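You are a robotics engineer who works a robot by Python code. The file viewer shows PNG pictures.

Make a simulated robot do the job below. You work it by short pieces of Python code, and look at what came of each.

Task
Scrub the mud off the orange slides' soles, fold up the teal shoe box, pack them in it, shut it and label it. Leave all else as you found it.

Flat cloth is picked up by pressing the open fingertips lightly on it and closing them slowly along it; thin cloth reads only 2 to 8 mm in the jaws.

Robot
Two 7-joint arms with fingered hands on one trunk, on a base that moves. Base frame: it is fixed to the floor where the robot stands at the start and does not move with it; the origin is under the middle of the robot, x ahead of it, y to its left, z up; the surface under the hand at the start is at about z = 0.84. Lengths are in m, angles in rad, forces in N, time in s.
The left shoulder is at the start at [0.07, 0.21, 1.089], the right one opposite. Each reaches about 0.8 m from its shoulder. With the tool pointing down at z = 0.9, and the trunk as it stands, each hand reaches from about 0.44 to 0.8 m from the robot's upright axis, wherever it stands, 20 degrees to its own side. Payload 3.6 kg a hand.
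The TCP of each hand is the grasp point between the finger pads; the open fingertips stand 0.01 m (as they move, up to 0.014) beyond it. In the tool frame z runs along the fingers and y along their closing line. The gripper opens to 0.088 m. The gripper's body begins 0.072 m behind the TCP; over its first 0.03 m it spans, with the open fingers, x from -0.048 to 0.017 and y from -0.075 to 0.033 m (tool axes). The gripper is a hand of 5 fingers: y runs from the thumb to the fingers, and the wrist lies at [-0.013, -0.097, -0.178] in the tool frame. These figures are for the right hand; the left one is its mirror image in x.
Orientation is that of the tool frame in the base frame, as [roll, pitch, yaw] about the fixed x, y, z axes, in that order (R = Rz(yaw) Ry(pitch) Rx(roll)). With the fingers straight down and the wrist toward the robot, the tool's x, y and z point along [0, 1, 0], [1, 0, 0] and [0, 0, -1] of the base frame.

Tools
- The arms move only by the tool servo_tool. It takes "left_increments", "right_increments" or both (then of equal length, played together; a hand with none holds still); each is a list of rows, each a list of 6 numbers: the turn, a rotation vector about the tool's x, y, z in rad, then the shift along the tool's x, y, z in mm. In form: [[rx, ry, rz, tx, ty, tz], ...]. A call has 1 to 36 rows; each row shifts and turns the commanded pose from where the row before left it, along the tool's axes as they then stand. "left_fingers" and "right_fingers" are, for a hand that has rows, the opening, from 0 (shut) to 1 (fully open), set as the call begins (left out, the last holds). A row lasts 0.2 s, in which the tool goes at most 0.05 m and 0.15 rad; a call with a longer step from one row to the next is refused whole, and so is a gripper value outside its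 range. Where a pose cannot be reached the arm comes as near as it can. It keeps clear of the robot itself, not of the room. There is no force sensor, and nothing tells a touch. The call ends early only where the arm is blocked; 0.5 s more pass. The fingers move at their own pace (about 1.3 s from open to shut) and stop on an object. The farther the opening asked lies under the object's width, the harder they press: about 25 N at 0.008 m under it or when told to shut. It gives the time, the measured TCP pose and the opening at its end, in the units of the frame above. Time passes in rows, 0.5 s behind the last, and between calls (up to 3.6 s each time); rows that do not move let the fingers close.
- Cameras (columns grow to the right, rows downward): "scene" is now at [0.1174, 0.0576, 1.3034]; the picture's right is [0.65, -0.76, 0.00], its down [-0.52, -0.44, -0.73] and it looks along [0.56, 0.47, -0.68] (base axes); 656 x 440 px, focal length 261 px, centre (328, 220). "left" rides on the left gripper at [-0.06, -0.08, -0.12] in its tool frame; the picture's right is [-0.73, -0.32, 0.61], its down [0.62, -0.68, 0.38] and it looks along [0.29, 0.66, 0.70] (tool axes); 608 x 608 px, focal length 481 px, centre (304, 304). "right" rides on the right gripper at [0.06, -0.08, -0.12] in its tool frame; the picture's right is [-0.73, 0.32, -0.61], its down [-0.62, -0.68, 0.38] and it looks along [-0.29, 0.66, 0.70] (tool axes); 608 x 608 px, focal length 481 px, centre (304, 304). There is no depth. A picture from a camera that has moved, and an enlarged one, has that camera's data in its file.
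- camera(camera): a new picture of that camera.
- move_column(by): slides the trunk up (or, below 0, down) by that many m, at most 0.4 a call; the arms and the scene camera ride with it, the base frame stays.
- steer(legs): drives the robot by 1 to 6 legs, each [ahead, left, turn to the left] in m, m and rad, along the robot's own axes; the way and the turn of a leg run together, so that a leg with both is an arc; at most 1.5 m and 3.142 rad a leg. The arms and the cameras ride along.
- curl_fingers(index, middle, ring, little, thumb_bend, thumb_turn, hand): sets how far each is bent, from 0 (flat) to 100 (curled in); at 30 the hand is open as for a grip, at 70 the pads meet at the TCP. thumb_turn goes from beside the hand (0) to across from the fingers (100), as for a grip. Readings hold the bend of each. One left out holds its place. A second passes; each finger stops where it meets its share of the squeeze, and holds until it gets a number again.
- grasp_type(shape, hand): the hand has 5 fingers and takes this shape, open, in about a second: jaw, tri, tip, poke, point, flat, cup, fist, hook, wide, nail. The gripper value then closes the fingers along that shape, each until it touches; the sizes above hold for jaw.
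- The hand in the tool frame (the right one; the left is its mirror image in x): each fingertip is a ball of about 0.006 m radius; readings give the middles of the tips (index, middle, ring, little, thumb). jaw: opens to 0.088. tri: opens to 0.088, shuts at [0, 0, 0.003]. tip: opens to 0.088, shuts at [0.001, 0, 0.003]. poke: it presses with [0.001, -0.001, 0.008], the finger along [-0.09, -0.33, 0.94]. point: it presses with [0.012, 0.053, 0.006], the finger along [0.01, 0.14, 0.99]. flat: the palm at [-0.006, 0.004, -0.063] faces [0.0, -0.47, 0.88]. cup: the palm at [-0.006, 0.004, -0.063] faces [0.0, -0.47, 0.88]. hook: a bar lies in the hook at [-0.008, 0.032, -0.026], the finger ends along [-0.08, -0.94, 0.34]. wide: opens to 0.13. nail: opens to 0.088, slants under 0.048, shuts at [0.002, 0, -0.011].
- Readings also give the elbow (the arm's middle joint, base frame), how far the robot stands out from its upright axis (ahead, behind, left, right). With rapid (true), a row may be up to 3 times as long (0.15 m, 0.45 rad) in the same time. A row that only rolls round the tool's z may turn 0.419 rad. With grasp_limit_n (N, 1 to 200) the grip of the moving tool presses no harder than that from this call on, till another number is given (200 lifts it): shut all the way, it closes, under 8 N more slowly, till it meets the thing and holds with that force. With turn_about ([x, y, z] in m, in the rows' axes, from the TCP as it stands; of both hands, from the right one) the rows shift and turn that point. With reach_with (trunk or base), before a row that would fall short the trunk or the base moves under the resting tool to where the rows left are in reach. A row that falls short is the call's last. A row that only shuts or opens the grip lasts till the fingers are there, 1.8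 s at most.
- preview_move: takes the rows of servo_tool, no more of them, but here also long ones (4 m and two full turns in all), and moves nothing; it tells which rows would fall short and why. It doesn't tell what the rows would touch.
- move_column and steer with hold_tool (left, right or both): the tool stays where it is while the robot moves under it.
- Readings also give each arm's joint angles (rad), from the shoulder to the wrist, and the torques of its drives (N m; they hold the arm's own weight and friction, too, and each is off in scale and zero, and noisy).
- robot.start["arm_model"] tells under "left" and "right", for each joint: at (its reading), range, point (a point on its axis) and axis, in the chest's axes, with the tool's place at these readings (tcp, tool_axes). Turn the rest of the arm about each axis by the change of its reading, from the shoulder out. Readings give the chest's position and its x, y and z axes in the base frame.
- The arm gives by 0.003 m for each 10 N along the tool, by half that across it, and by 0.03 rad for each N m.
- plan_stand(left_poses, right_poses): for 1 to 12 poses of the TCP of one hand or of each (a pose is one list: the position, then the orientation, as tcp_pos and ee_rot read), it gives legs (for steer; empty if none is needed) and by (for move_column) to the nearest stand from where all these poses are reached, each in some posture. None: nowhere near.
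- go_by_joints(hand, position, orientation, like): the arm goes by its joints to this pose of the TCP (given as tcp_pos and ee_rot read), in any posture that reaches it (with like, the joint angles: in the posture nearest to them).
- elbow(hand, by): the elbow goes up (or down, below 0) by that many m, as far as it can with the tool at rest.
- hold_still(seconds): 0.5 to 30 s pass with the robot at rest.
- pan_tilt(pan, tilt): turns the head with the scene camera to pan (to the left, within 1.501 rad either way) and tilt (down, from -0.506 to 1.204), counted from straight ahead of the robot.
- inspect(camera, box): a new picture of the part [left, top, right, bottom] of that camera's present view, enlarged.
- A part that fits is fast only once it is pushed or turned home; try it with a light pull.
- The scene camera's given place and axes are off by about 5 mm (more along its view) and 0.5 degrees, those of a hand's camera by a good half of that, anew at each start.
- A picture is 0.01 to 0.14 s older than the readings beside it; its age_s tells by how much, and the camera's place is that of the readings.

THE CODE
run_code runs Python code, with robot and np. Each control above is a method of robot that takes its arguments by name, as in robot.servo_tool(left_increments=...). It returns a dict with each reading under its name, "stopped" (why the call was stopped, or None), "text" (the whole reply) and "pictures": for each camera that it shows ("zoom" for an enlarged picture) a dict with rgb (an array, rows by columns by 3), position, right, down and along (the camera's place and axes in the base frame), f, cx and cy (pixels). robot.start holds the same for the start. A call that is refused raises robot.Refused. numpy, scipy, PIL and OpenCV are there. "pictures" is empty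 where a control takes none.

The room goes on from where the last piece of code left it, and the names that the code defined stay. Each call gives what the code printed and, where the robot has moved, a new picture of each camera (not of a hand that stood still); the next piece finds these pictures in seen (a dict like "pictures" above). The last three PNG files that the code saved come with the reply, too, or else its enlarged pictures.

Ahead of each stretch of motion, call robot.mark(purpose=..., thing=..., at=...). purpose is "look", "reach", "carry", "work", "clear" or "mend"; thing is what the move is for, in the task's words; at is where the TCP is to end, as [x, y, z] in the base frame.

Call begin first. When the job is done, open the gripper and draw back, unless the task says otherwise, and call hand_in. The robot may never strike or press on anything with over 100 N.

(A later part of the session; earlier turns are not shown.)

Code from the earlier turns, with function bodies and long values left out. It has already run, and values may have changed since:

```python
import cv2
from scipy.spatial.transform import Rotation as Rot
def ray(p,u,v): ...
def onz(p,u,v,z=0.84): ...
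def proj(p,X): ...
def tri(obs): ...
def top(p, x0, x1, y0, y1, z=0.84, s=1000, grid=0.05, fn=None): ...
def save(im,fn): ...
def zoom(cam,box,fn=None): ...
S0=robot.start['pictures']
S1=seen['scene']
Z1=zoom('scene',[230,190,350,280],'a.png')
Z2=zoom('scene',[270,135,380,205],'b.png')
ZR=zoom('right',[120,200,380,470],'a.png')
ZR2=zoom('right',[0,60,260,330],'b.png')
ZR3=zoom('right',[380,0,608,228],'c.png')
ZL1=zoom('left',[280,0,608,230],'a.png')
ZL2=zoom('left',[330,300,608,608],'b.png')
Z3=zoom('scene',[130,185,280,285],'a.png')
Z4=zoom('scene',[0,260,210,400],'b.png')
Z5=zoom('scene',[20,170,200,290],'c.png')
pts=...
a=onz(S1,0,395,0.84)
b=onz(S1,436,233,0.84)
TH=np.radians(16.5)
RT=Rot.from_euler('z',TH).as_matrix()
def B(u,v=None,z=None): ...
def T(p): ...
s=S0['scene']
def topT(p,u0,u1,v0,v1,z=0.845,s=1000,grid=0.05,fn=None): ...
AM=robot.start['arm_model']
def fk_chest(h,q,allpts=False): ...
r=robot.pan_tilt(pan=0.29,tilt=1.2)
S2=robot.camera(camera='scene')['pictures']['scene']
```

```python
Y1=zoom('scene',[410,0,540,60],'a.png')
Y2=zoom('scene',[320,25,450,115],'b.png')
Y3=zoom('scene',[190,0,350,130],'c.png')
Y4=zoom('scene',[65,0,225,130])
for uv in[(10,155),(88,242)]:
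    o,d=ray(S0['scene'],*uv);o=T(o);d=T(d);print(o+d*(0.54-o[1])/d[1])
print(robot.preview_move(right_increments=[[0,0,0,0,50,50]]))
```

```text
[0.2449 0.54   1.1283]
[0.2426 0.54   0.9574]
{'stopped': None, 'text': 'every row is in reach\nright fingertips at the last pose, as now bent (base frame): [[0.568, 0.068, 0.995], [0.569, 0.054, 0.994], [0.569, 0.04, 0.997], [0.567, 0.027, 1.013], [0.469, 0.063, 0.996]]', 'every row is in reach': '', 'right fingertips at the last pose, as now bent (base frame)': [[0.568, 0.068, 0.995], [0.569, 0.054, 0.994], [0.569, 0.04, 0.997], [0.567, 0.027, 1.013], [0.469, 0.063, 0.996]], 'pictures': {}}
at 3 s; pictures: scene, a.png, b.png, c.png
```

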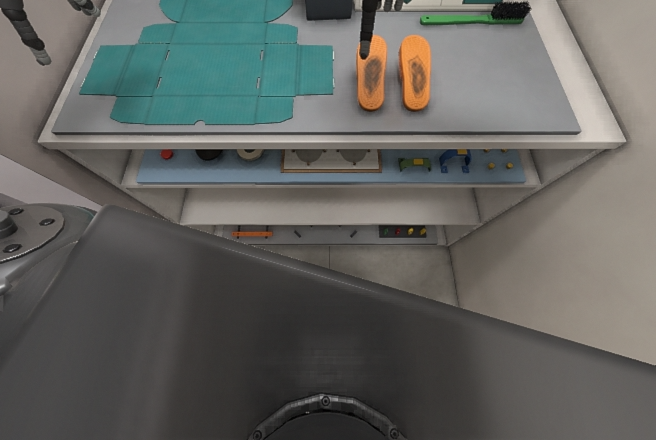

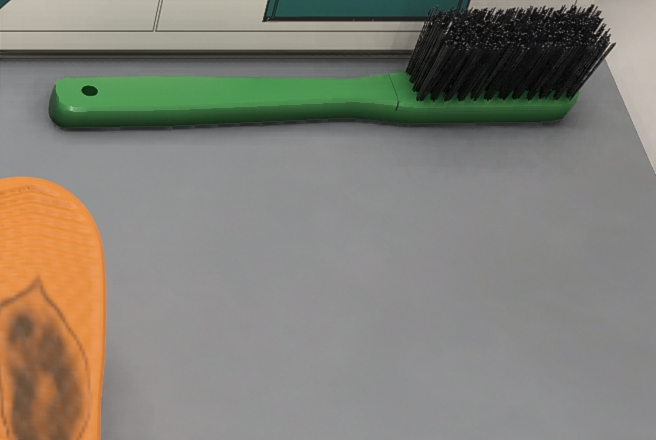

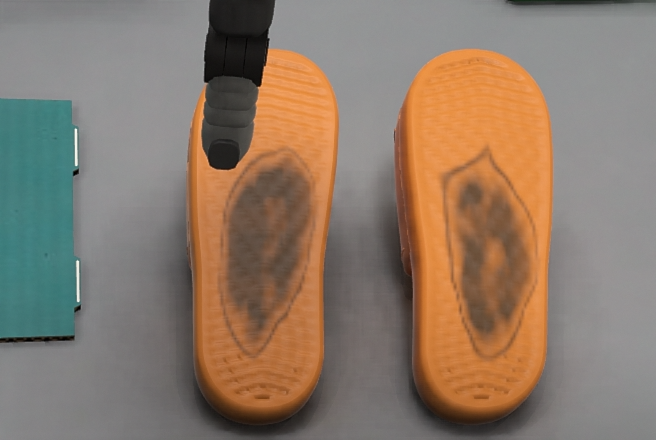

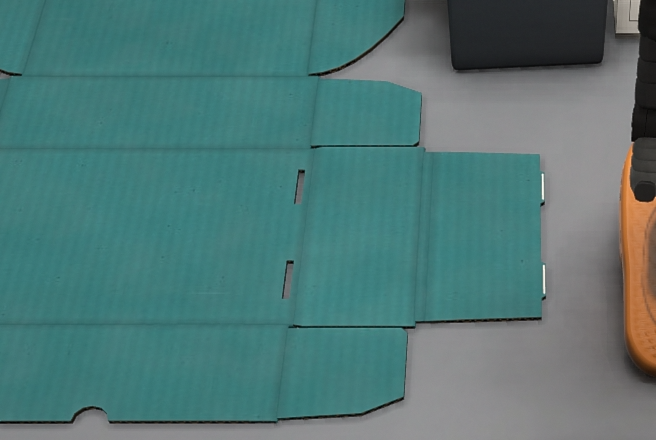

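```python
U=np.array([1.,0,0]);V=np.array([0,1.,0]);W=np.array([0,0,1.])
def unit(a): a=np.array(a,float);return a/np.linalg.norm(a)
def RZY(z,y):
    z=unit(z);y=np.array(y,float);y=unit(y-z*(y@z));return np.stack([np.cross(y,z),y,z],1)
def rot(ax,deg): return Rot.from_rotvec(unit(ax)*np.radians(deg)).as_matrix()
DOWN=RZY(-W,U)
def rodr(a,t):
    K=np.array([[0,-a[2],a[1]],[a[2],0,-a[0]],[-a[1],a[0],0]]);return np.eye(3)+np.sin(t)*K+(1-np.cos(t))*K@K
MD={h:dict(P=np.array(AM[h]['point']),A=np.array([unit(a) for a in AM[h]['axis']]),at=np.array(AM[h]['at']),tcp=np.array(AM[h]['tcp']),Rt=Rot.from_matrix(np.array(AM[h]['tool_axes']).T).as_matrix(),rng=np.array(AM[h]['range'])) for h in AM}
def fk(h,q):
    m=MD[h];R=np.eye(3);t=np.zeros(3);P=np.zeros((7,3));A=np.zeros((7,3))
    for i in range(7):
        p=m['P'][i];a=m['A'][i];P[i]=R@p+t;A[i]=R@a
        Ri=rodr(a,q[i]-m['at'][i]);t=R@(p-Ri@p)+t;R=R@Ri
    return R@m['tcp']+t,R@m['Rt'],P,A
def jac(p,P,A): return np.vstack([np.cross(A,p-P).T,A.T])
def ik(h,p,R,q0,it=80,null=0.0):
    q=np.array(q0,float);lo,hi=MD[h]['rng'].T
    for k in range(it):
        pp,RR,P,A=fk(h,q);e=np.r_[p-pp,0.3*Rot.from_matrix(R@RR.T).as_rotvec()]
        if np.linalg.norm(e)<2e-4 and (null==0 or k>25): break
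        J=jac(pp,P,A);J[3:]*=0.3
        w=np.ones(7)
        for _ in range(3):
            Jw=J*w;dq=w*(Jw.T@np.linalg.solve(Jw@Jw.T+1e-4*np.eye(6),e))
            bad=((q+dq>hi-0.02)&(dq>0)&(q>hi-0.03))|((q+dq<lo+0.02)&(dq<0)&(q<lo+0.03))
            if not bad.any(): break
            w[bad]=0
        if null and k<25:
            g=-(1/np.maximum(hi-q,.05)**2-1/np.maximum(q-lo,.05)**2);N=np.eye(7)-np.linalg.pinv(J)@J;d=N@g*null;n=np.linalg.norm(d);dq=dq+d*min(1,0.1/max(n,1e-9))
        n=np.abs(dq).max();q=np.clip(q+dq*min(1,0.3/max(n,1e-9)),lo+0.02,hi-0.02)
    pp,RR,P,A=fk(h,q);e=np.r_[p-pp,0.3*Rot.from_matrix(R@RR.T).as_rotvec()]
    return q,np.linalg.norm(e),P
def sweep(h,p,R,stand,n=25,seed=0):
    # stand=(u,v,chest z,heading deg rel. bench)
    Rs=rot(W,stand[3]);c=np.array(stand[:3]);rs=np.random.RandomState(seed);lo,hi=MD[h]['rng'].T;out=[]
    for i in range(n):
        q,e,P=ik(h,(np.array(p)-c)@Rs,Rs.T@R,lo+(hi-lo)*(0.15+0.7*rs.rand(7)),it=60)
        if e<1e-3: out.append((min((q-lo).min(),(hi-q).min()),q,Rs@P[3]+c))
    out.sort(key=lambda o:-o[0]);return out
def show(h,name,p,R,stand,k=2):
    o=sweep(h,p,R,stand)
    print(name,h,len(o),*['| m%.2f q%s el%s'%(m,np.round(q,1),np.round(e,2)) for m,q,e in o[:k]])
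nrm=np.array([-np.sin(np.radians(22)),0,np.cos(np.radians(22))])
for cz in(1.089,1.19):
    st=(0.10,-0.06,cz,0);print(st)
    show('right','pick',[0.805,-0.33,0.857],DOWN,st)
    show('right','hand',[0.64,-0.08,1.13],RZY(V,U),st)
    show('left','hand',[0.64,-0.08,1.03],RZY(-V,U),st)
    show('left','scrubL',[0.55,-0.09,0.92],RZY(-nrm,-V),st)
    show('left','scrubR',[0.55,-0.19,0.92],RZY(-nrm,-V),st)
    show('right','holdL',[0.66,-0.09,0.91],RZY(-W,V),st)
    show('right','holdR',[0.66,-0.19,0.91],RZY(-W,V),st)
```

```text
(0.1, -0.06, 1.089, 0)
pick right 20 | m0.45 q[ 1.7  0.6 -2.1  1.  -1.6  0.7 -2.6] el[ 0.44 -0.42  1.12] | m0.43 q[ 1.6  0.6 -1.8  1.  -1.8  0.8 -2.6] el[ 0.43 -0.43  1.09]
hand right 22 | m0.53 q[ 1.   0.7 -0.7  2.   1.1 -0.6  1.7] el[ 0.39 -0.45  0.96] | m0.53 q[ 1.1  0.8 -0.8  2.   1.1 -0.5  1.8] el[ 0.38 -0.47  0.99]
hand left 24 | m0.57 q[ 1.7  0.8 -2.   1.9 -0.9 -0.4 -2.2] el[0.41 0.34 1.11] | m0.57 q[ 0.8  0.6 -0.8  1.9  0.9 -0.4  1.6] el[0.37 0.31 0.91]
scrubL left 10 | m0.21 q[ 1.2  0.5 -1.2  2.1  1.1 -1.2 -0.2] el[0.43 0.28 1.  ] | m0.18 q[ 1.2  0.5 -1.1  2.1  1.1 -1.2 -0.3] el[0.43 0.27 0.99]
scrubR left 10 | m0.30 q[ 1.4  0.2 -1.4  1.8  1.1 -1.1 -0.1] el[0.47 0.19 1.04] | m0.27 q[ 1.3  0.2 -1.3  1.9  1.1 -1.1 -0.1] el[0.47 0.19 1.03]
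holdL right 8 | m0.43 q[ 1.7  0.4 -1.8  1.3 -0.9  1.   2.2] el[ 0.45 -0.38  1.12] | m0.03 q[ 1.3  0.4 -1.1  1.3  1.6 -1.4 -0.8] el[ 0.45 -0.37  1.02]
holdR right 8 | m0.35 q[ 1.8  0.7 -1.9  1.3 -0.8  1.1  2. ] el[ 0.43 -0.44  1.13] | m0.03 q[ 1.3  0.6 -1.2  1.3  1.8 -1.4 -0.9] el[ 0.42 -0.43  1.04]
(0.1, -0.06, 1.19, 0)
pick right 21 | m0.73 q[ 1.3  0.6 -1.6  0.9  1.2 -0.7  0.5] el[ 0.44 -0.41  1.12] | m0.47 q[ 1.   0.4 -0.8  0.9  0.7 -0.9  0.3] el[ 0.42 -0.39  1.05]
hand right 24 | m0.56 q[ 0.6  0.6 -0.6  2.   1.2 -0.5  1.3] el[ 0.34 -0.43  0.99] | m0.56 q[ 0.5  0.4 -0.4  2.   1.2 -0.7  1.2] el[ 0.33 -0.39  0.96]
hand left 23 | m0.71 q[ 0.4  0.4 -0.6  1.8  1.3 -0.4  1. ] el[0.31 0.26 0.94] | m0.71 q[ 1.1  0.8 -1.5  1.8 -1.3 -0.2 -2.3] el[0.39 0.34 1.08]
scrubL left 11 | m0.23 q[ 0.8  0.5 -1.1  2.   0.9 -1.2 -0.4] el[0.39 0.26 1.01] | m0.19 q[ 0.8  0.4 -1.   2.   0.9 -1.2 -0.5] el[0.38 0.26 1.  ]
scrubR left 11 | m0.32 q[ 1.   0.2 -1.3  1.8  0.8 -1.1 -0.2] el[0.43 0.19 1.04] | m0.32 q[ 1.   0.2 -1.3  1.8  0.8 -1.1 -0.2] el[0.43 0.19 1.04]
holdL right 9 | m0.36 q[ 1.7  0.3 -2.2  1.2 -0.5  0.7  1.9] el[ 0.47 -0.35  1.22] | m0.13 q[ 1.1  0.4 -1.1  1.2  1.5 -1.3 -0.9] el[ 0.44 -0.36  1.06]
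holdR right 15 | m0.31 q[ 1.7  0.5 -2.3  1.3 -0.5  0.8  1.7] el[ 0.44 -0.41  1.22] | m0.09 q[ 1.1  0.6 -1.   1.3  1.7 -1.3 -1.1] el[ 0.41 -0.42  1.07]
at 3 s; pictures: none, as the robot has not moved
```

```python
ST={'r':r}
def upd(r):
    ST['r']=r
    if r.get('stopped'): print('STOPPED:',r['stopped'])
    return r
def pose(h,r=None):
    r=r or ST['r'];return T(r[h+'_tcp_pos']),RT.T@Rot.from_euler('xyz',r[h+'_ee_rot']).as_matrix()
def eul(R): return list(Rot.from_matrix(RT@R).as_euler('xyz'))
def mark(purpose,thing,p): robot.mark(purpose=purpose,thing=thing,at=[float(x) for x in B(p)])
def leg_to(u,v,hd):
    x,y,a=ST['r']['robot x, y, heading'];t=B(u,v,0);d=np.array([t[0]-x,t[1]-y]);c,s=np.cos(a),np.sin(a);d=np.array([c*d[0]+s*d[1],-s*d[0]+c*d[1]])
    th=TH+np.radians(hd)-a
    M=np.eye(2) if abs(th)<1e-6 else np.array([[np.sin(th),-(1-np.cos(th))],[1-np.cos(th),np.sin(th)]])/th
    l=np.linalg.solve(M,d);return [float(l[0]),float(l[1]),float(th)]
def status(hs=('left','right')):
    r=ST['r'];x,y,a=r['robot x, y, heading'];print('t',r['clock'],'base',T([x,y,0])[:2],round(np.degrees(a-TH),1),'chest',T(r['chest position']),'out',r['stands out'])
    for h in hs:
        p,R=pose(h);print(h,'p',p,'z',np.round(R[:,2],3),'y',np.round(R[:,1],3),'open',r[h+'_opening'],'q',r[h+'_joint angles'],'el',np.round(T(r[h+'_elbow']),3),'tq',r[h+'_joint torques'],'bend',r[h+'_bend'])
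lg=leg_to(0.10,-0.06,0);print(lg)
mark('reach','brush',[0.805,-0.33,0.86])
upd(robot.steer(legs=[lg]))
upd(robot.move_column(by=0.10))
upd(robot.pan_tilt(pan=-0.25,tilt=0.75))
status()
```

```text
[0.10756275921401505, -0.04701160365901379, 0.2869793265790644]
t 7.7 base [ 0.1011 -0.0584] 0.0 chest [ 0.1031 -0.061   1.188 ] out [0.534, 0.267, 0.552, 0.291]
left p [0.4542 0.3843 1.1399] z [-0.001 -0.004 -1.   ] y [ 1.    -0.005 -0.001] open 0.0877 q [0.986, 2.117, -0.752, 2.155, 1.857, -1.016, 0.208] el [0.066 0.422 1.284] tq [0.46, 6.01, 5.37, -2.93, -0.04, 0.64, 0.03] bend [30.0, 30.0, 30.0, 30.0, 30.0, 97.0]
right p [0.5704 0.0005 1.1464] z [-0.001 -0.002 -1.   ] y [ 1.    -0.006 -0.001] open 0.0878 q [2.157, 0.187, -1.74, 1.787, -1.667, 1.408, -1.527] el [ 0.427 -0.298  1.354] tq [11.82, 0.85, 4.4, -2.62, -0.45, 0.0, 0.01] bend [30.0, 30.0, 30.0, 30.0, 30.0, 97.0]
at 8 s; pictures: scene, right, left
```

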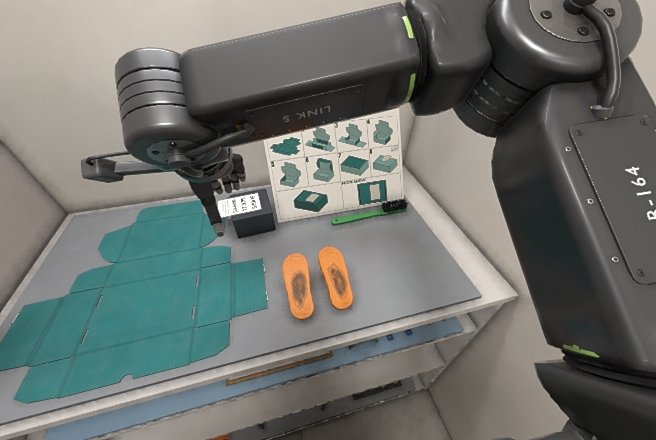

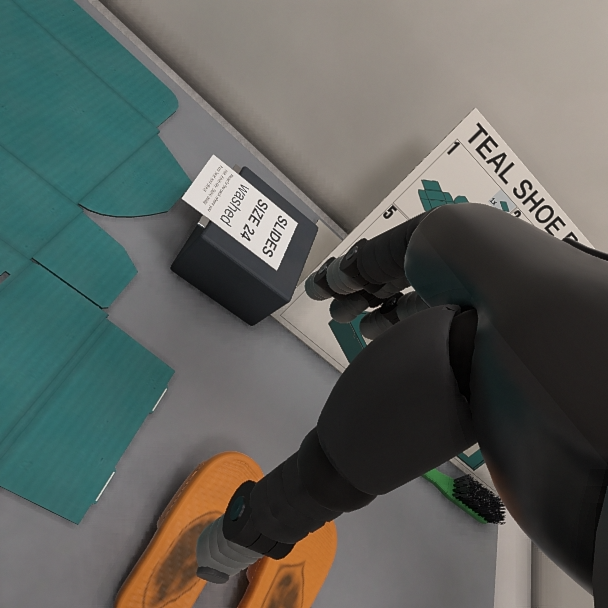

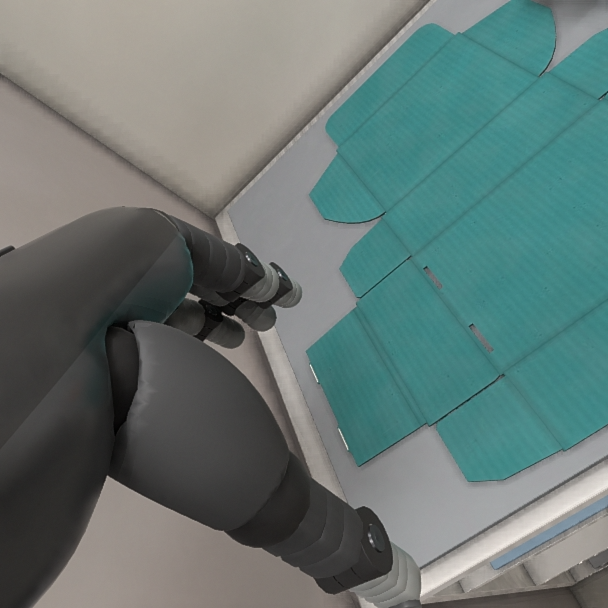

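```python
S3=dict(seen)
X1=zoom('scene',[255,110,425,230],'a.png')
X2=zoom('scene',[325,170,425,235],'b.png')
X3=zoom('right',[160,140,340,330],'c.png')
X4=zoom('scene',[170,230,370,360])
X5=zoom('scene',[0,260,210,410])
X6=zoom('scene',[80,185,290,320])
X7=zoom('right',[0,200,330,530])
X8=zoom('left',[290,190,608,500])
X9=zoom('left',[300,0,608,300])
X10=zoom('right',[0,0,300,300])
X11=zoom('scene',[275,240,365,325])
X12=zoom('right',[400,420,540,560])
```

```text
at 8 s; pictures: a.png, b.png, c.png
```

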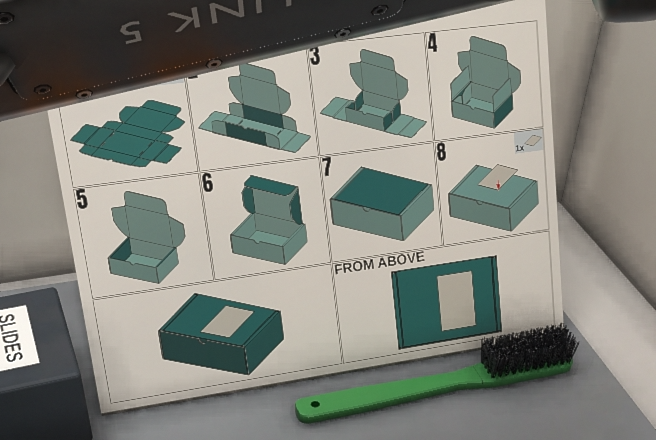

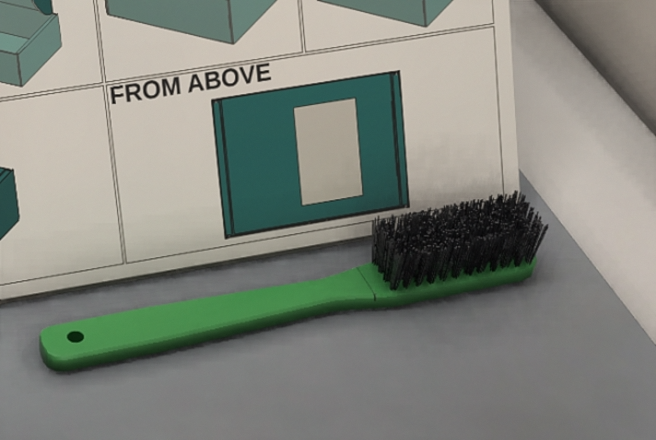

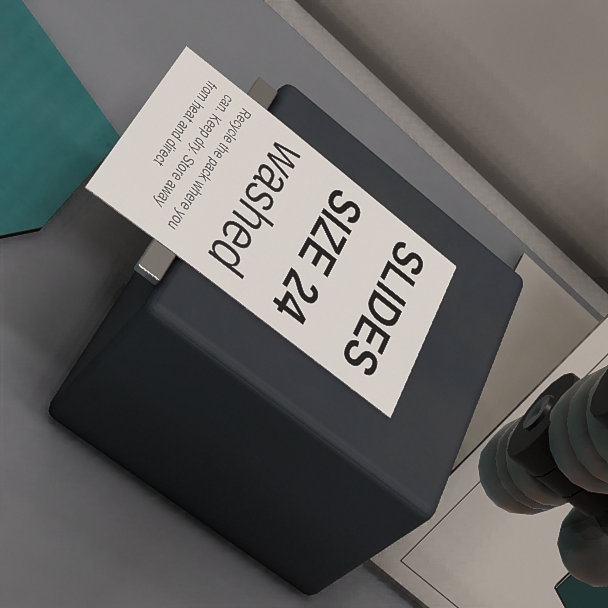

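```python
from scipy.optimize import least_squares
from scipy import ndimage as ndi
def tealness(rgb):
    f=rgb.astype(np.float32)+4
    return ((f[...,1]+f[...,2])/2-f[...,0])/(f.sum(-1)/3)
for n in 'Z3 Z4 Z5 Y3 Y4 X4 X5 X6'.split(): globals()[n]['cam']='scene'
for n in 'ZR2 X7 X10'.split(): globals()[n]['cam']='right'
for n in 'ZL1 ZL2 ZL3 X8 X9'.split(): globals()[n]['cam']='left'
ims=[topT(p,0.46,1.04,-0.05,0.55,z=0.85,s=1100,grid=0.05) for p in (X5,X8)]
save(np.hstack(ims),'a.png')
ims=[topT(p,0.46,1.04,-0.05,0.55,z=0.85,s=1100,grid=0.05) for p in (X6,X7)]
save(np.hstack(ims),'b.png')
ims=[topT(p,0.46,1.04,-0.05,0.55,z=0.85,s=1100,grid=0.05) for p in (Y3,S0['left'])]
save(np.hstack(ims),'c.png')
```

```text
at 8 s; pictures: a.png, b.png, c.png
```

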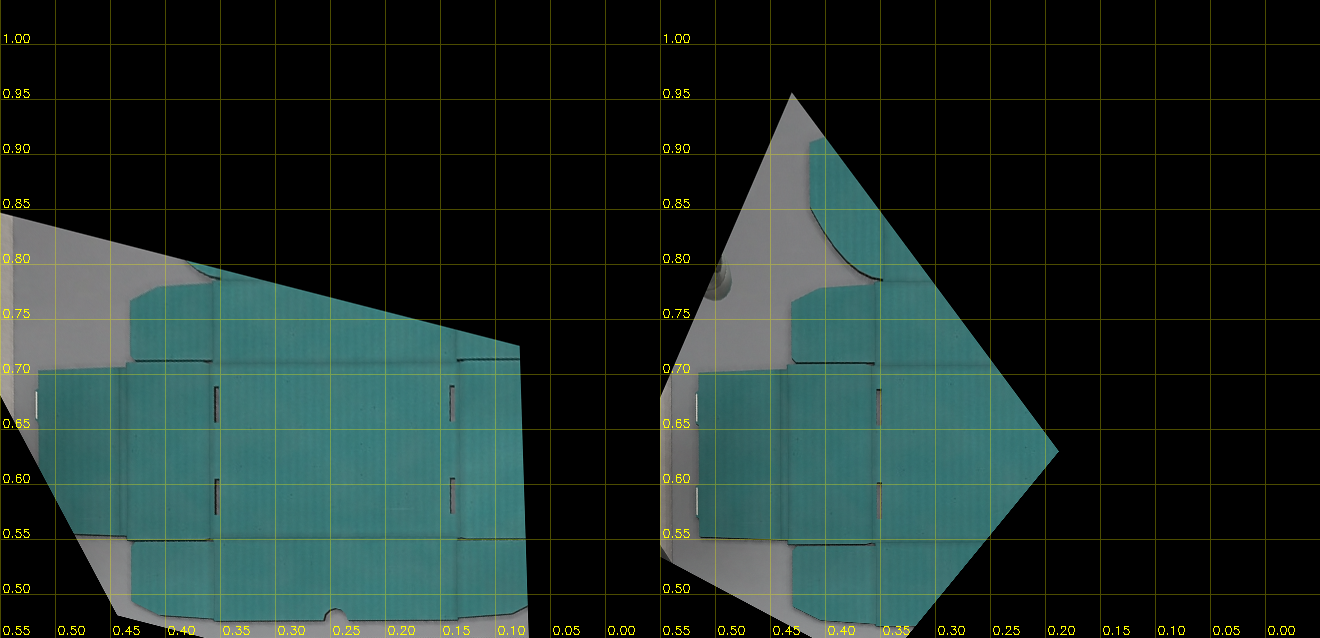

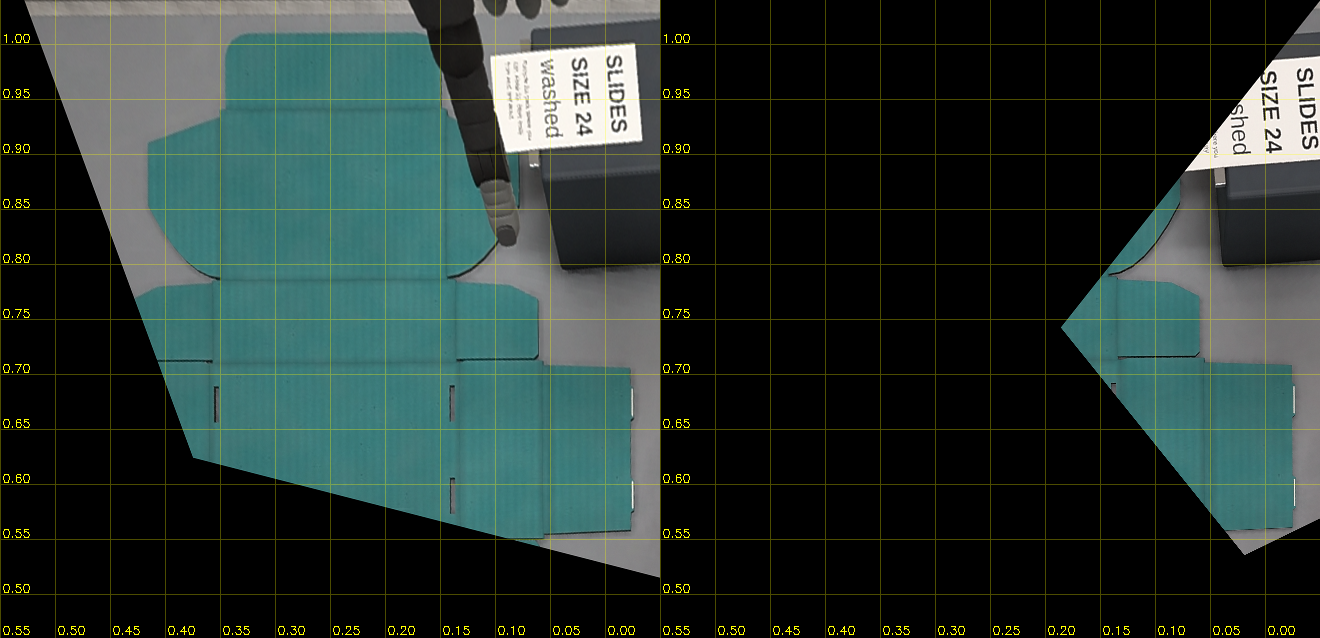

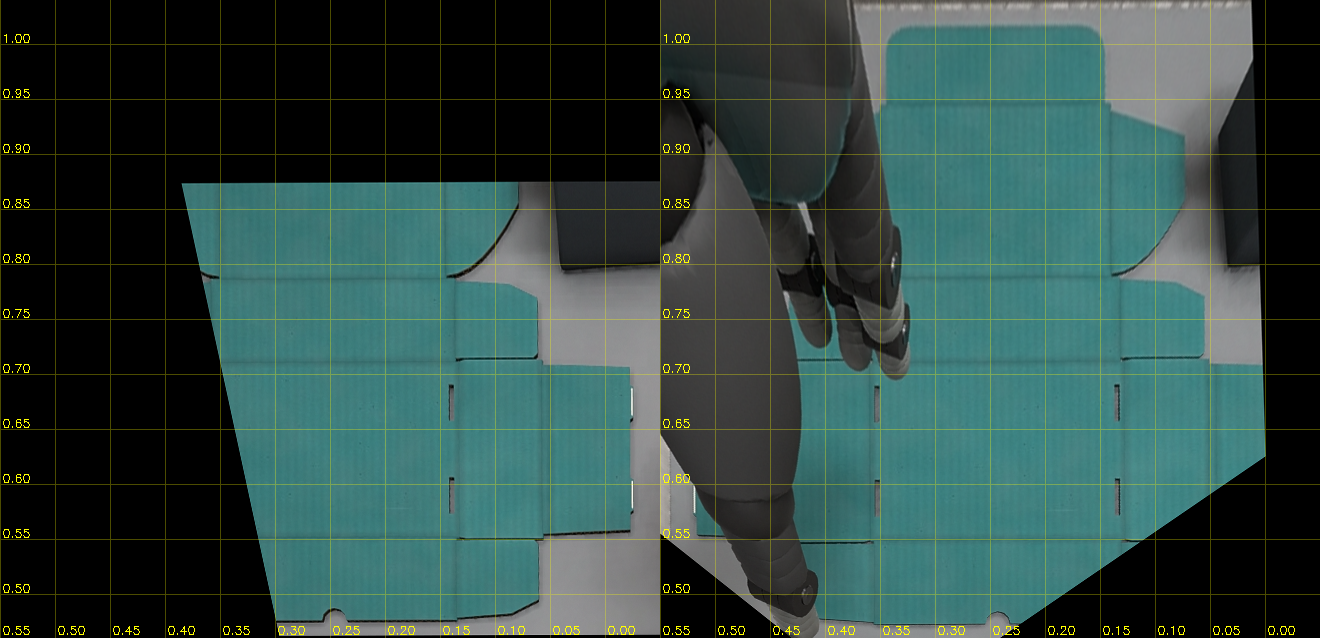

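```python
def toB(p):
    q=dict(p)
    for k in('position','right','down','along'): q[k]=T(p[k])
    return q
CAL={'scene':np.zeros(6),'left':np.zeros(6),'right':np.zeros(6)}
def cal(p,cam=None,d=None):
    # picture with corrected pose, in the bench frame
    cam=cam or p['cam'];d=CAL[cam] if d is None else d
    q=toB(p);M=np.stack([q['right'],q['down'],q['along']],1);u_,s_,vt=np.linalg.svd(M);M=u_@vt
    q['position']=q['position']+M@d[3:];M=M@Rot.from_rotvec(d[:3]).as_matrix()
    q['right'],q['down'],q['along']=M.T;q['cam']=cam;return q
def patch(q,u,v,z,half,s=2000):
    n=int(half*s);a=(np.arange(-n,n+1))/s
    X=np.stack([u-a[:,None]+0*a[None],v-a[None]+0*a[:,None],np.full((2*n+1,2*n+1),z)],-1)
    uv=proj(q,X).astype(np.float32);H,Wd=q['rgb'].shape[:2]
    if uv.min()<1 or uv[...,0].max()>Wd-1 or uv[...,1].max()>H-1: return None
    im=cv2.remap(np.ascontiguousarray(q['rgb']),uv[...,0]-0.5,uv[...,1]-0.5,cv2.INTER_CUBIC).astype(np.float32)
    g=(im[...,1]+im[...,2])/2-im[...,0]
    return np.clip(g/np.percentile(g,85),0,0.9).astype(np.float32)
keys=[(0.707,-0.023),(0.558,-0.023),(0.711,0.058),(0.772,0.062),(0.785,0.14),(0.69,0.14),(0.657,0.14),(0.605,0.14),(0.573,0.14),(0.69,0.354),(0.657,0.354),(0.605,0.354),(0.573,0.354),(0.484,0.246),(0.492,0.062),(0.492,0.43),(0.552,0.058),(0.55,0.433),(0.708,0.433),(0.768,0.43),(0.785,0.355),(0.703,0.515),(0.553,0.515),(0.91,0.415),(0.937,0.348),(0.94,0.148),(0.915,0.077),(1.005,0.34),(1.008,0.153)]
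names='Z3 Z4 Z5 Y3 Y4 X4 X5 X6 ZR2 X7 X10 ZL1 ZL2 ZL3 X8 X9'.split()
raw={n:globals()[n] for n in names}
OBS=[]
for ki,(u,v) in enumerate(keys):
    big={n:patch(cal(raw[n],d=np.zeros(6)),u,v,0.85,0.019) for n in names};big={n:b for n,b in big.items() if b is not None}
    best=None
    for ref in big:
        t=big[ref][14:-14,14:-14];res=[]
        if t.std()<0.08: continue
        for n,b in big.items():
            c=cv2.matchTemplate(b,t,cv2.TM_CCOEFF_NORMED);i,j=np.unravel_index(c.argmax(),c.shape)
            if c.max()>0.85 and 0<i<c.shape[0]-1 and 0<j<c.shape[1]-1:
                di=0.5*(c[i-1,j]-c[i+1,j])/(c[i-1,j]-2*c[i,j]+c[i+1,j]);dj=0.5*(c[i,j-1]-c[i,j+1])/(c[i,j-1]-2*c[i,j]+c[i,j+1])
                res.append((n,proj(cal(raw[n],d=np.zeros(6)),[u-(i+di-14)/2000,v-(j+dj-14)/2000,0.85])))
        if best is None or len(res)>len(best): best=res
    if best and len(best)>1: OBS+=[(ki,n,uv) for n,uv in best]
print(len(OBS))
grp={n:g for g,ns in enumerate(['Z3 Z4 Z5','Y3 Y4','X4 X5 X6','ZR2','X7 X10','ZL1 ZL2 ZL3','X8 X9']) for n in ns.split()}
def resid(x):
    d={'scene':x[0:6],'left':x[6:12],'right':x[12:18]};zb=x[18];G=x[19:19+42].reshape(7,6);K=x[61:].reshape(-1,2)
    qs={n:cal(raw[n],d=d[raw[n]['cam']]+G[grp[n]]) for n in names};out=[]
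    for ki,n,uv in OBS: out+=list((onz(qs[n],*uv,zb)[:2]-K[ki])/0.0005)
    out+=list(x[0:3]/0.006)+list(x[3:6]/0.004)+list(x[6:9]/0.0035)+list(x[9:12]/0.002)+list(x[12:15]/0.0035)+list(x[15:18]/0.002)
    out+=list((G[:,:3]/0.0012).ravel())+list((G[:,3:]/0.0006).ravel())+list(((K-np.array(keys))/0.05).ravel())
    return np.array(out)
x0=np.r_[np.zeros(18),0.85,np.zeros(42),np.array(keys).ravel()]
sol=least_squares(resid,x0,loss='soft_l1',x_scale=0.001)
x=sol.x;print(x[:18].reshape(3,6),x[18],np.std(sol.fun[:2*len(OBS)]));print(x[19:61].reshape(7,6))
print('sd z',np.sqrt(np.linalg.inv(sol.jac.T@sol.jac)[18,18]))
```

```text
133
[[-0.0001 -0.0002 -0.0005  0.0013 -0.0014 -0.001 ]
 [-0.0004  0.0003  0.     -0.0001 -0.0019  0.0043]
 [-0.0016  0.0001  0.001  -0.0001  0.0011 -0.0026]] 0.8539673544078699 0.30622611079476414
[[ 0.0003 -0.0004  0.0002  0.0001  0.      0.    ]
 [-0.0001  0.0007 -0.0002  0.0001 -0.      0.0001]
 [-0.0002 -0.0002  0.     -0.0002 -0.     -0.0002]
 [ 0.      0.0002  0.0001  0.0001 -0.      0.    ]
 [-0.0002 -0.0002  0.0001 -0.0001  0.0001 -0.0002]
 [-0.0003  0.      0.0003  0.0002  0.0002 -0.    ]
 [ 0.0003 -0.     -0.0003 -0.0002 -0.0004  0.0002]]
sd z 0.0031358274875701335
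at 8 s; pictures: none, as the robot has not moved
```

```python
CAL={'scene':x[0:6].copy(),'left':x[6:12].copy(),'right':x[12:18].copy()}
for n in 'Z1 Z2 Y1 Y2 X1 X2 X11'.split(): globals()[n]['cam']='scene'
for n in 'ZR ZR3 X3 X12'.split(): globals()[n]['cam']='right'
R0=dict(S0['right'],cam='right');R3=dict(S3['right'],cam='right');SC0=dict(S0['scene'],cam='scene')
def tr(name,*obs):
    X,e=tri([(cal(p),u,v) for p,u,v in obs]);print(name,X,np.round(e,4));return X
tr('hole',(ZR,544,43),(Z2,158,327),(Y1,90,91),(X2,76,337))
tr('neck near',(Z2,415,274),(Y1,398,107),(X2,375,297))
tr('neck far',(Z2,401,255),(Y1,389,74),(X2,359,267))
tr('card BL',(X1,101,412),(R0,231,114),(R3,274,317))
tr('card TL',(R3,476,109),(SC0,498,78))
tr('card 7',(X1,331,268),(ZR3,132,391))
tr('card 8',(X1,433,141),(ZR3,412,347))
tr('mudL',(ZR,142,425),(Z1,229,345),(Y2,254,356))
tr('mudRtop',(ZR,477,285),(Z1,366,131),(Y2,488,147))
tr('mudRc',(ZR,425,294),(Z1,339,162),(Y2,442,176))
tr('mudRb',(ZR,399,518),(Z1,428,281),(Y2,490,358))
tr('toeL',(ZR,284,66),(Z1,178,119))
tr('heelL',(ZR,132,493),(Z1,247,380),(Y2,258,397))
tr('heelR',(ZR,380,558),(Z1,443,313),(Y2,478,397))
tr('label FL',(X3,186,46),(X6,439,50))
save(X6['rgb'],'a.png');save(X11['rgb'],'b.png');save(X12['rgb'],'c.png')
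```

```text
hole [ 0.7913 -0.2537  0.8605] [0.0005 0.0002 0.0001 0.0007]
neck near [ 0.7845 -0.4008  0.8583] [0.0004 0.0003 0.0002]
neck far [ 0.806  -0.4015  0.8591] [0.001  0.0011 0.0001]
card BL [ 0.8224 -0.0815  0.8625] [0.0012 0.0021 0.0024]
card TL [ 0.9652 -0.0767  1.1193] [0.0004 0.0004]
card 7 [ 0.8672 -0.2859  0.9417] [0.0018 0.0018]
card 8 [ 0.92   -0.3895  1.0154] [0. 0.]
mudL [ 0.526  -0.0972  0.8728] [0.     0.0001 0.0001]
mudRtop [ 0.6043 -0.1925  0.9048] [0.0004 0.0005 0.0003]
mudRc [ 0.5947 -0.1744  0.8991] [0.0001 0.0005 0.0005]
mudRb [ 0.5256 -0.1933  0.8723] [0.0002 0.0005 0.0007]
toeL [ 0.6662 -0.1101  0.8915] [0.0035 0.0035]
heelL [ 0.5058 -0.0991  0.8709] [0.0012 0.0007 0.0011]
heelR [ 0.5135 -0.193   0.8627] [0.0007 0.002  0.0024]
label FL [0.9064 0.0764 0.9156] [0.0055 0.0055]
at 8 s; pictures: a.png, b.png, c.png
```

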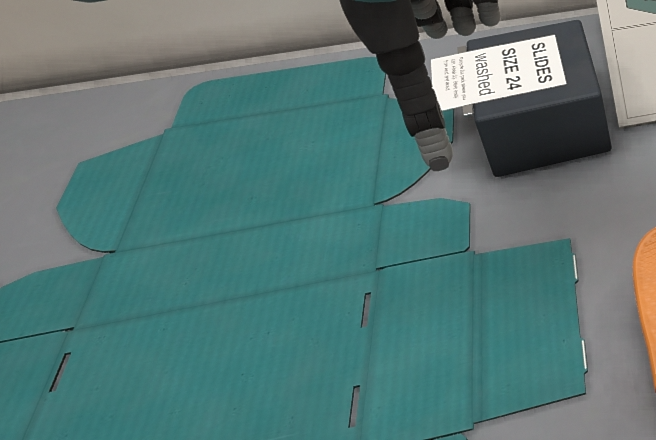

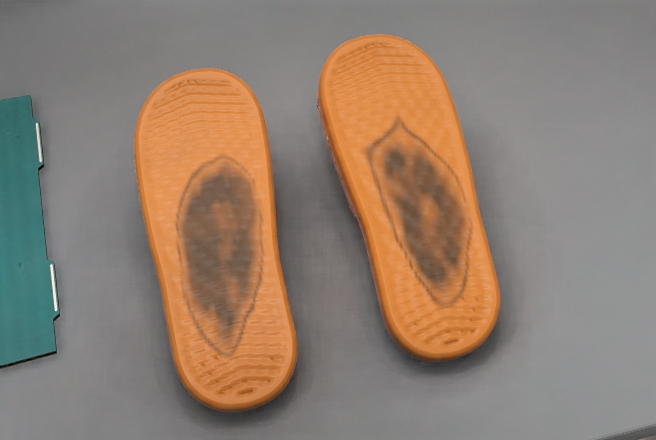

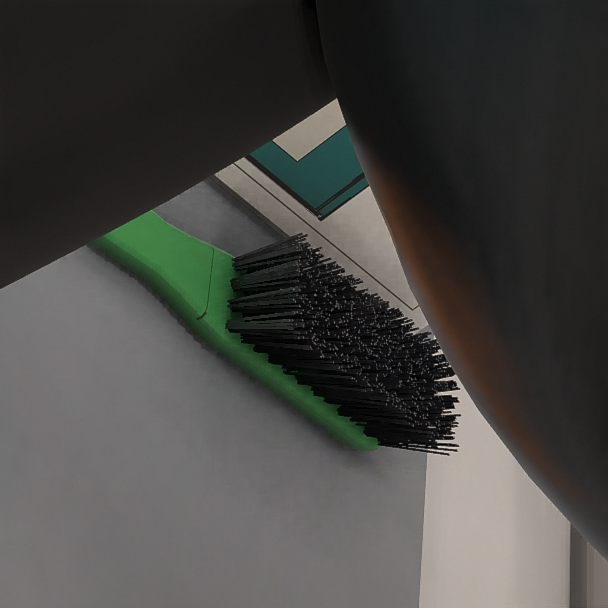

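```python
def chest():
    r=ST['r'];C=Rot.from_matrix(RT.T@np.array(r['chest axes']).T).as_matrix();return T(r['chest position']),C
def qnow(h): return np.array(ST['r'][h+'_joint angles'])
def fkB(h,q):
    c,C=chest();p,R,P,A=fk(h,q);return C@p+c,C@R,P@C.T+c
def ikB(h,p,R,q0=None,null=0.0):
    c,C=chest();q,e,P=ik(h,(np.array(p)-c)@C,C.T@R,qnow(h) if q0 is None else q0,null=null);return q,e,P@C.T+c
def campos(h,p,R): return p+R@np.array([0.06 if h=='right' else -0.06,-0.08,-0.12])
pp=np.array([0.745,-0.33,0.97])
qt,e,P=ikB('right',pp,DOWN,[1.1,0.5,-1.2,1.3,1.1,-0.9,0.5],null=0.0);print(qt,e,P[3])
for t in np.linspace(0,1,11):
    q=qnow('right')*(1-t)+qt*t;p,R,P=fkB('right',q);print(round(t,1),p,campos('right',p,R),P[3])
```

```text
[ 1.2453  0.8181 -1.1985  1.4609  0.9615 -1.1406  0.6494] 4.885894125014034e-05 [ 0.3905 -0.4796  1.1247]
0.0 [ 0.5701 -0.0032  1.1461] [0.4906 0.0571 1.2662] [ 0.4286 -0.3032  1.3537]
0.1 [0.5375 0.0476 1.1422] [0.5138 0.0535 1.2965] [ 0.4397 -0.3223  1.3298]
0.2 [0.5249 0.0882 1.179 ] [0.5559 0.0297 1.3204] [ 0.4475 -0.3413  1.3047]
0.3 [0.5477 0.1035 1.2373] [ 0.6075 -0.0123  1.3234] [ 0.4518 -0.3601  1.279 ]
0.4 [0.6064 0.0841 1.2899] [ 0.6541 -0.0643  1.2999] [ 0.4527 -0.3786  1.2531]
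0.5 [0.6862 0.0301 1.312 ] [ 0.6836 -0.1157  1.256 ] [ 0.45   -0.3968  1.2278]
0.6 [ 0.7639 -0.049   1.2907] [ 0.6924 -0.1584  1.205 ] [ 0.4439 -0.4146  1.2033]
0.7 [ 0.8169 -0.1381  1.2283] [ 0.6863 -0.1903  1.1602] [ 0.4346 -0.4318  1.1804]
0.8 [ 0.8309 -0.2213  1.1401] [ 0.6753 -0.2152  1.1282] [ 0.4224 -0.4484  1.1593]
0.9 [ 0.8041 -0.2868  1.0473] [ 0.6676 -0.2399  1.1071] [ 0.4076 -0.4644  1.1407]
1.0 [ 0.745 -0.33   0.97 ] [ 0.665 -0.27   1.09 ] [ 0.3905 -0.4796  1.1247]
at 8 s; pictures: none, as the robot has not moved
```

```python
pp=np.array([0.73,-0.33,0.99])
qt,e,P=ikB('right',pp,DOWN,[1.15,0.7,-1.1,1.5,1.0,-1.15,0.6]);print(qt,e,P[3])
mark('reach','brush',[0.793,-0.33,0.86])
try:
    r=upd(robot.go_by_joints(hand='right',position=list(B(pp)),orientation=eul(DOWN),like=list(qt)))
    status()
except robot.Refused as ex: print('refused',ex)
```

```text
[ 1.1993  0.8434 -1.0856  1.5493  0.9395 -1.2343  0.6469] 0.00013158428210496078 [ 0.3825 -0.4862  1.1197]
t 11.6 base [ 0.1011 -0.0584] 0.0 chest [ 0.1036 -0.0618  1.1881] out [0.694, 0.267, 0.55, 0.498]
left p [0.455  0.3824 1.1418] z [-0.001 -0.002 -1.   ] y [ 1.    -0.005 -0.001] open 0.0877 q [0.986, 2.117, -0.749, 2.152, 1.862, -1.021, 0.204] el [0.065 0.42  1.282] tq [0.52, 6.41, 5.24, -3.08, 0.0, 0.64, 0.01] bend [30.0, 30.0, 30.0, 30.0, 30.0, 97.0]
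right p [ 0.7303 -0.3303  0.9898] z [ 0.003 -0.004 -1.   ] y [1.    0.001 0.003] open 0.0881 q [1.192, 0.846, -1.07, 1.559, 0.934, -1.241, 0.642] el [ 0.379 -0.486  1.119] tq [12.68, 1.94, 5.19, 2.16, -0.22, 0.31, 0.05] bend [30.0, 30.0, 30.0, 30.0, 30.0, 97.0]
at 12 s; pictures: scene, right
```

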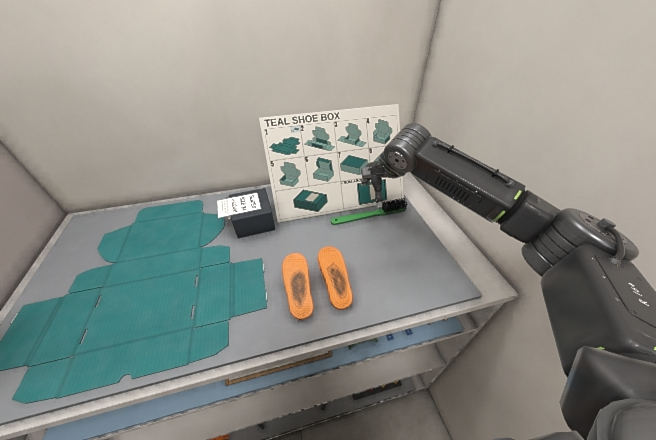

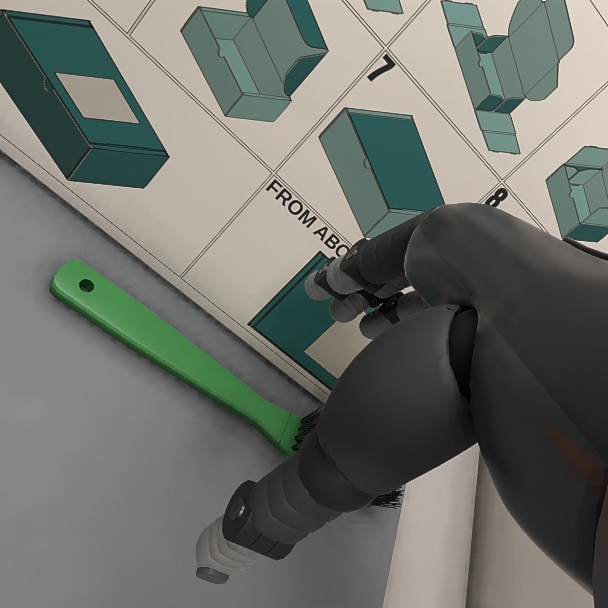

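```python
def zoom(cam,box,fn=None):
    p=robot.inspect(camera=cam,box=[int(b) for b in box])['pictures']['zoom'];p['cam']=cam
    if fn: save(p['rgb'],fn)
    return p
def pic(cam): return dict(robot.camera(camera=cam)['pictures'][cam],cam=cam)
K1=zoom('scene',[255,105,365,180],'a.png')
K2=zoom('right',[30,220,330,520],'b.png')
K3=zoom('scene',[325,150,435,235],'c.png')
K4=zoom('right',[0,0,200,200])
K5=zoom('right',[230,230,400,400])
K6=zoom('scene',[210,180,285,240])
K7=zoom('scene',[335,170,405,215])
```

```text
at 12 s; pictures: a.png, b.png, c.png
```

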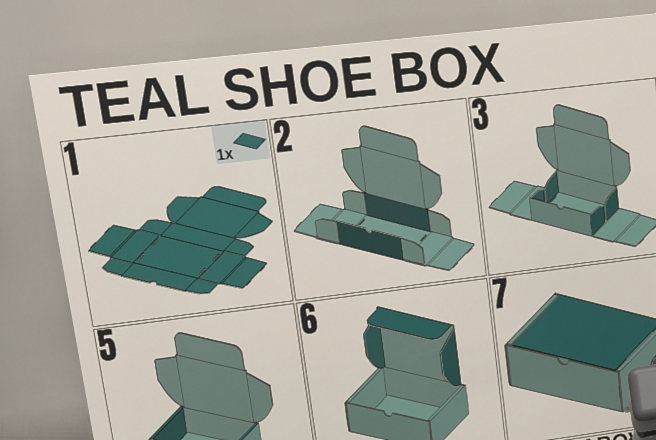

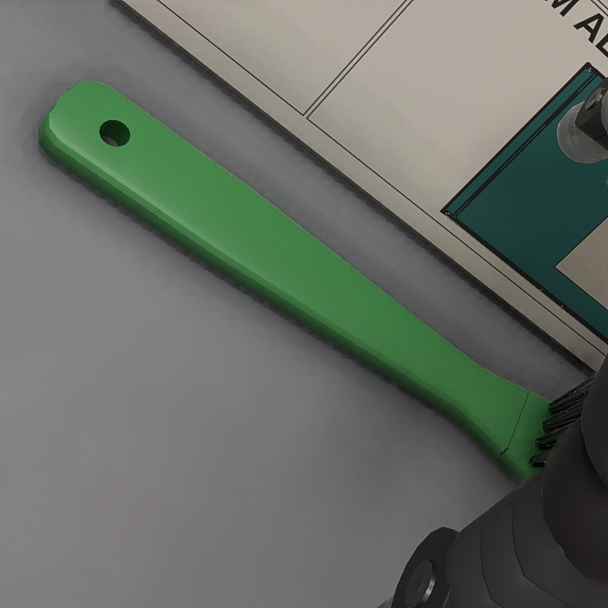

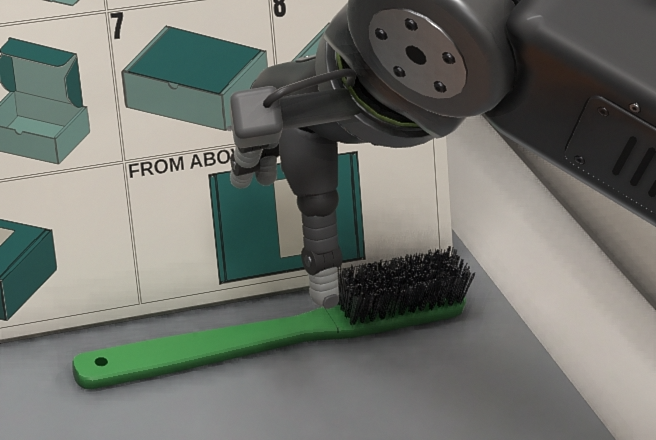

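```python
tr('hole RR',(ZR,544,43),(K2,115,133))
tr('hole',(K2,115,133),(K3,101,362),(Z2,158,327),(Y1,90,91))
tr('neck near RR',(K2,503,453),(X12,200,318))
tr('neck far RR',(K2,529,391),(X12,213,249))
tr('neck near',(K2,503,453),(Y1,398,107),(X2,375,297))
tr('card div',(K2,305,117),(K3,140,303),(Z2,195,270))
tr('card box',(K2,443,212),(K3,221,284),(Z2,281,242))
tr('card TL',(R3,476,109),(K1,29,76))
a=top(cal(K2),0.75,0.85,-0.43,-0.22,z=0.86,s=5000,grid=0.01,fn='a.png')
a=top(cal(X12),0.75,0.85,-0.53,-0.35,z=0.86,s=5000,grid=0.01,fn='b.png')
q=cal(K3);im=K3['rgb'].copy();p,R=pose('right')
for t in ST['r']['right_fingertips']:
    uv=proj(q,p+R@t);cv2.circle(im,(int(uv[0]),int(uv[1])),int(0.006*q['f']/0.62),(255,0,0),1)
save(cv2.resize(im[100:340,200:440],None,fx=3,fy=3),'c.png')
```

```text
hole RR [ 0.7906 -0.2531  0.8614] [0.0003 0.0003]
hole [ 0.7903 -0.2533  0.8611] [0.0001 0.0003 0.0002 0.0001]
neck near RR [ 0.7826 -0.4002  0.8592] [0.0001 0.0001]
neck far RR [ 0.804  -0.3992  0.8616] [0.0005 0.0005]
neck near [ 0.7829 -0.4001  0.8592] [0.0002 0.0003 0.0004]
card div [ 0.8333 -0.2904  0.8626] [0.0002 0.0003 0.0002]
card box [ 0.8356 -0.3431  0.8657] [0.0002 0.0005 0.0006]
card TL [ 0.9758 -0.0799  1.1166] [0.0003 0.0003]
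at 12 s; pictures: a.png, b.png, c.png
```

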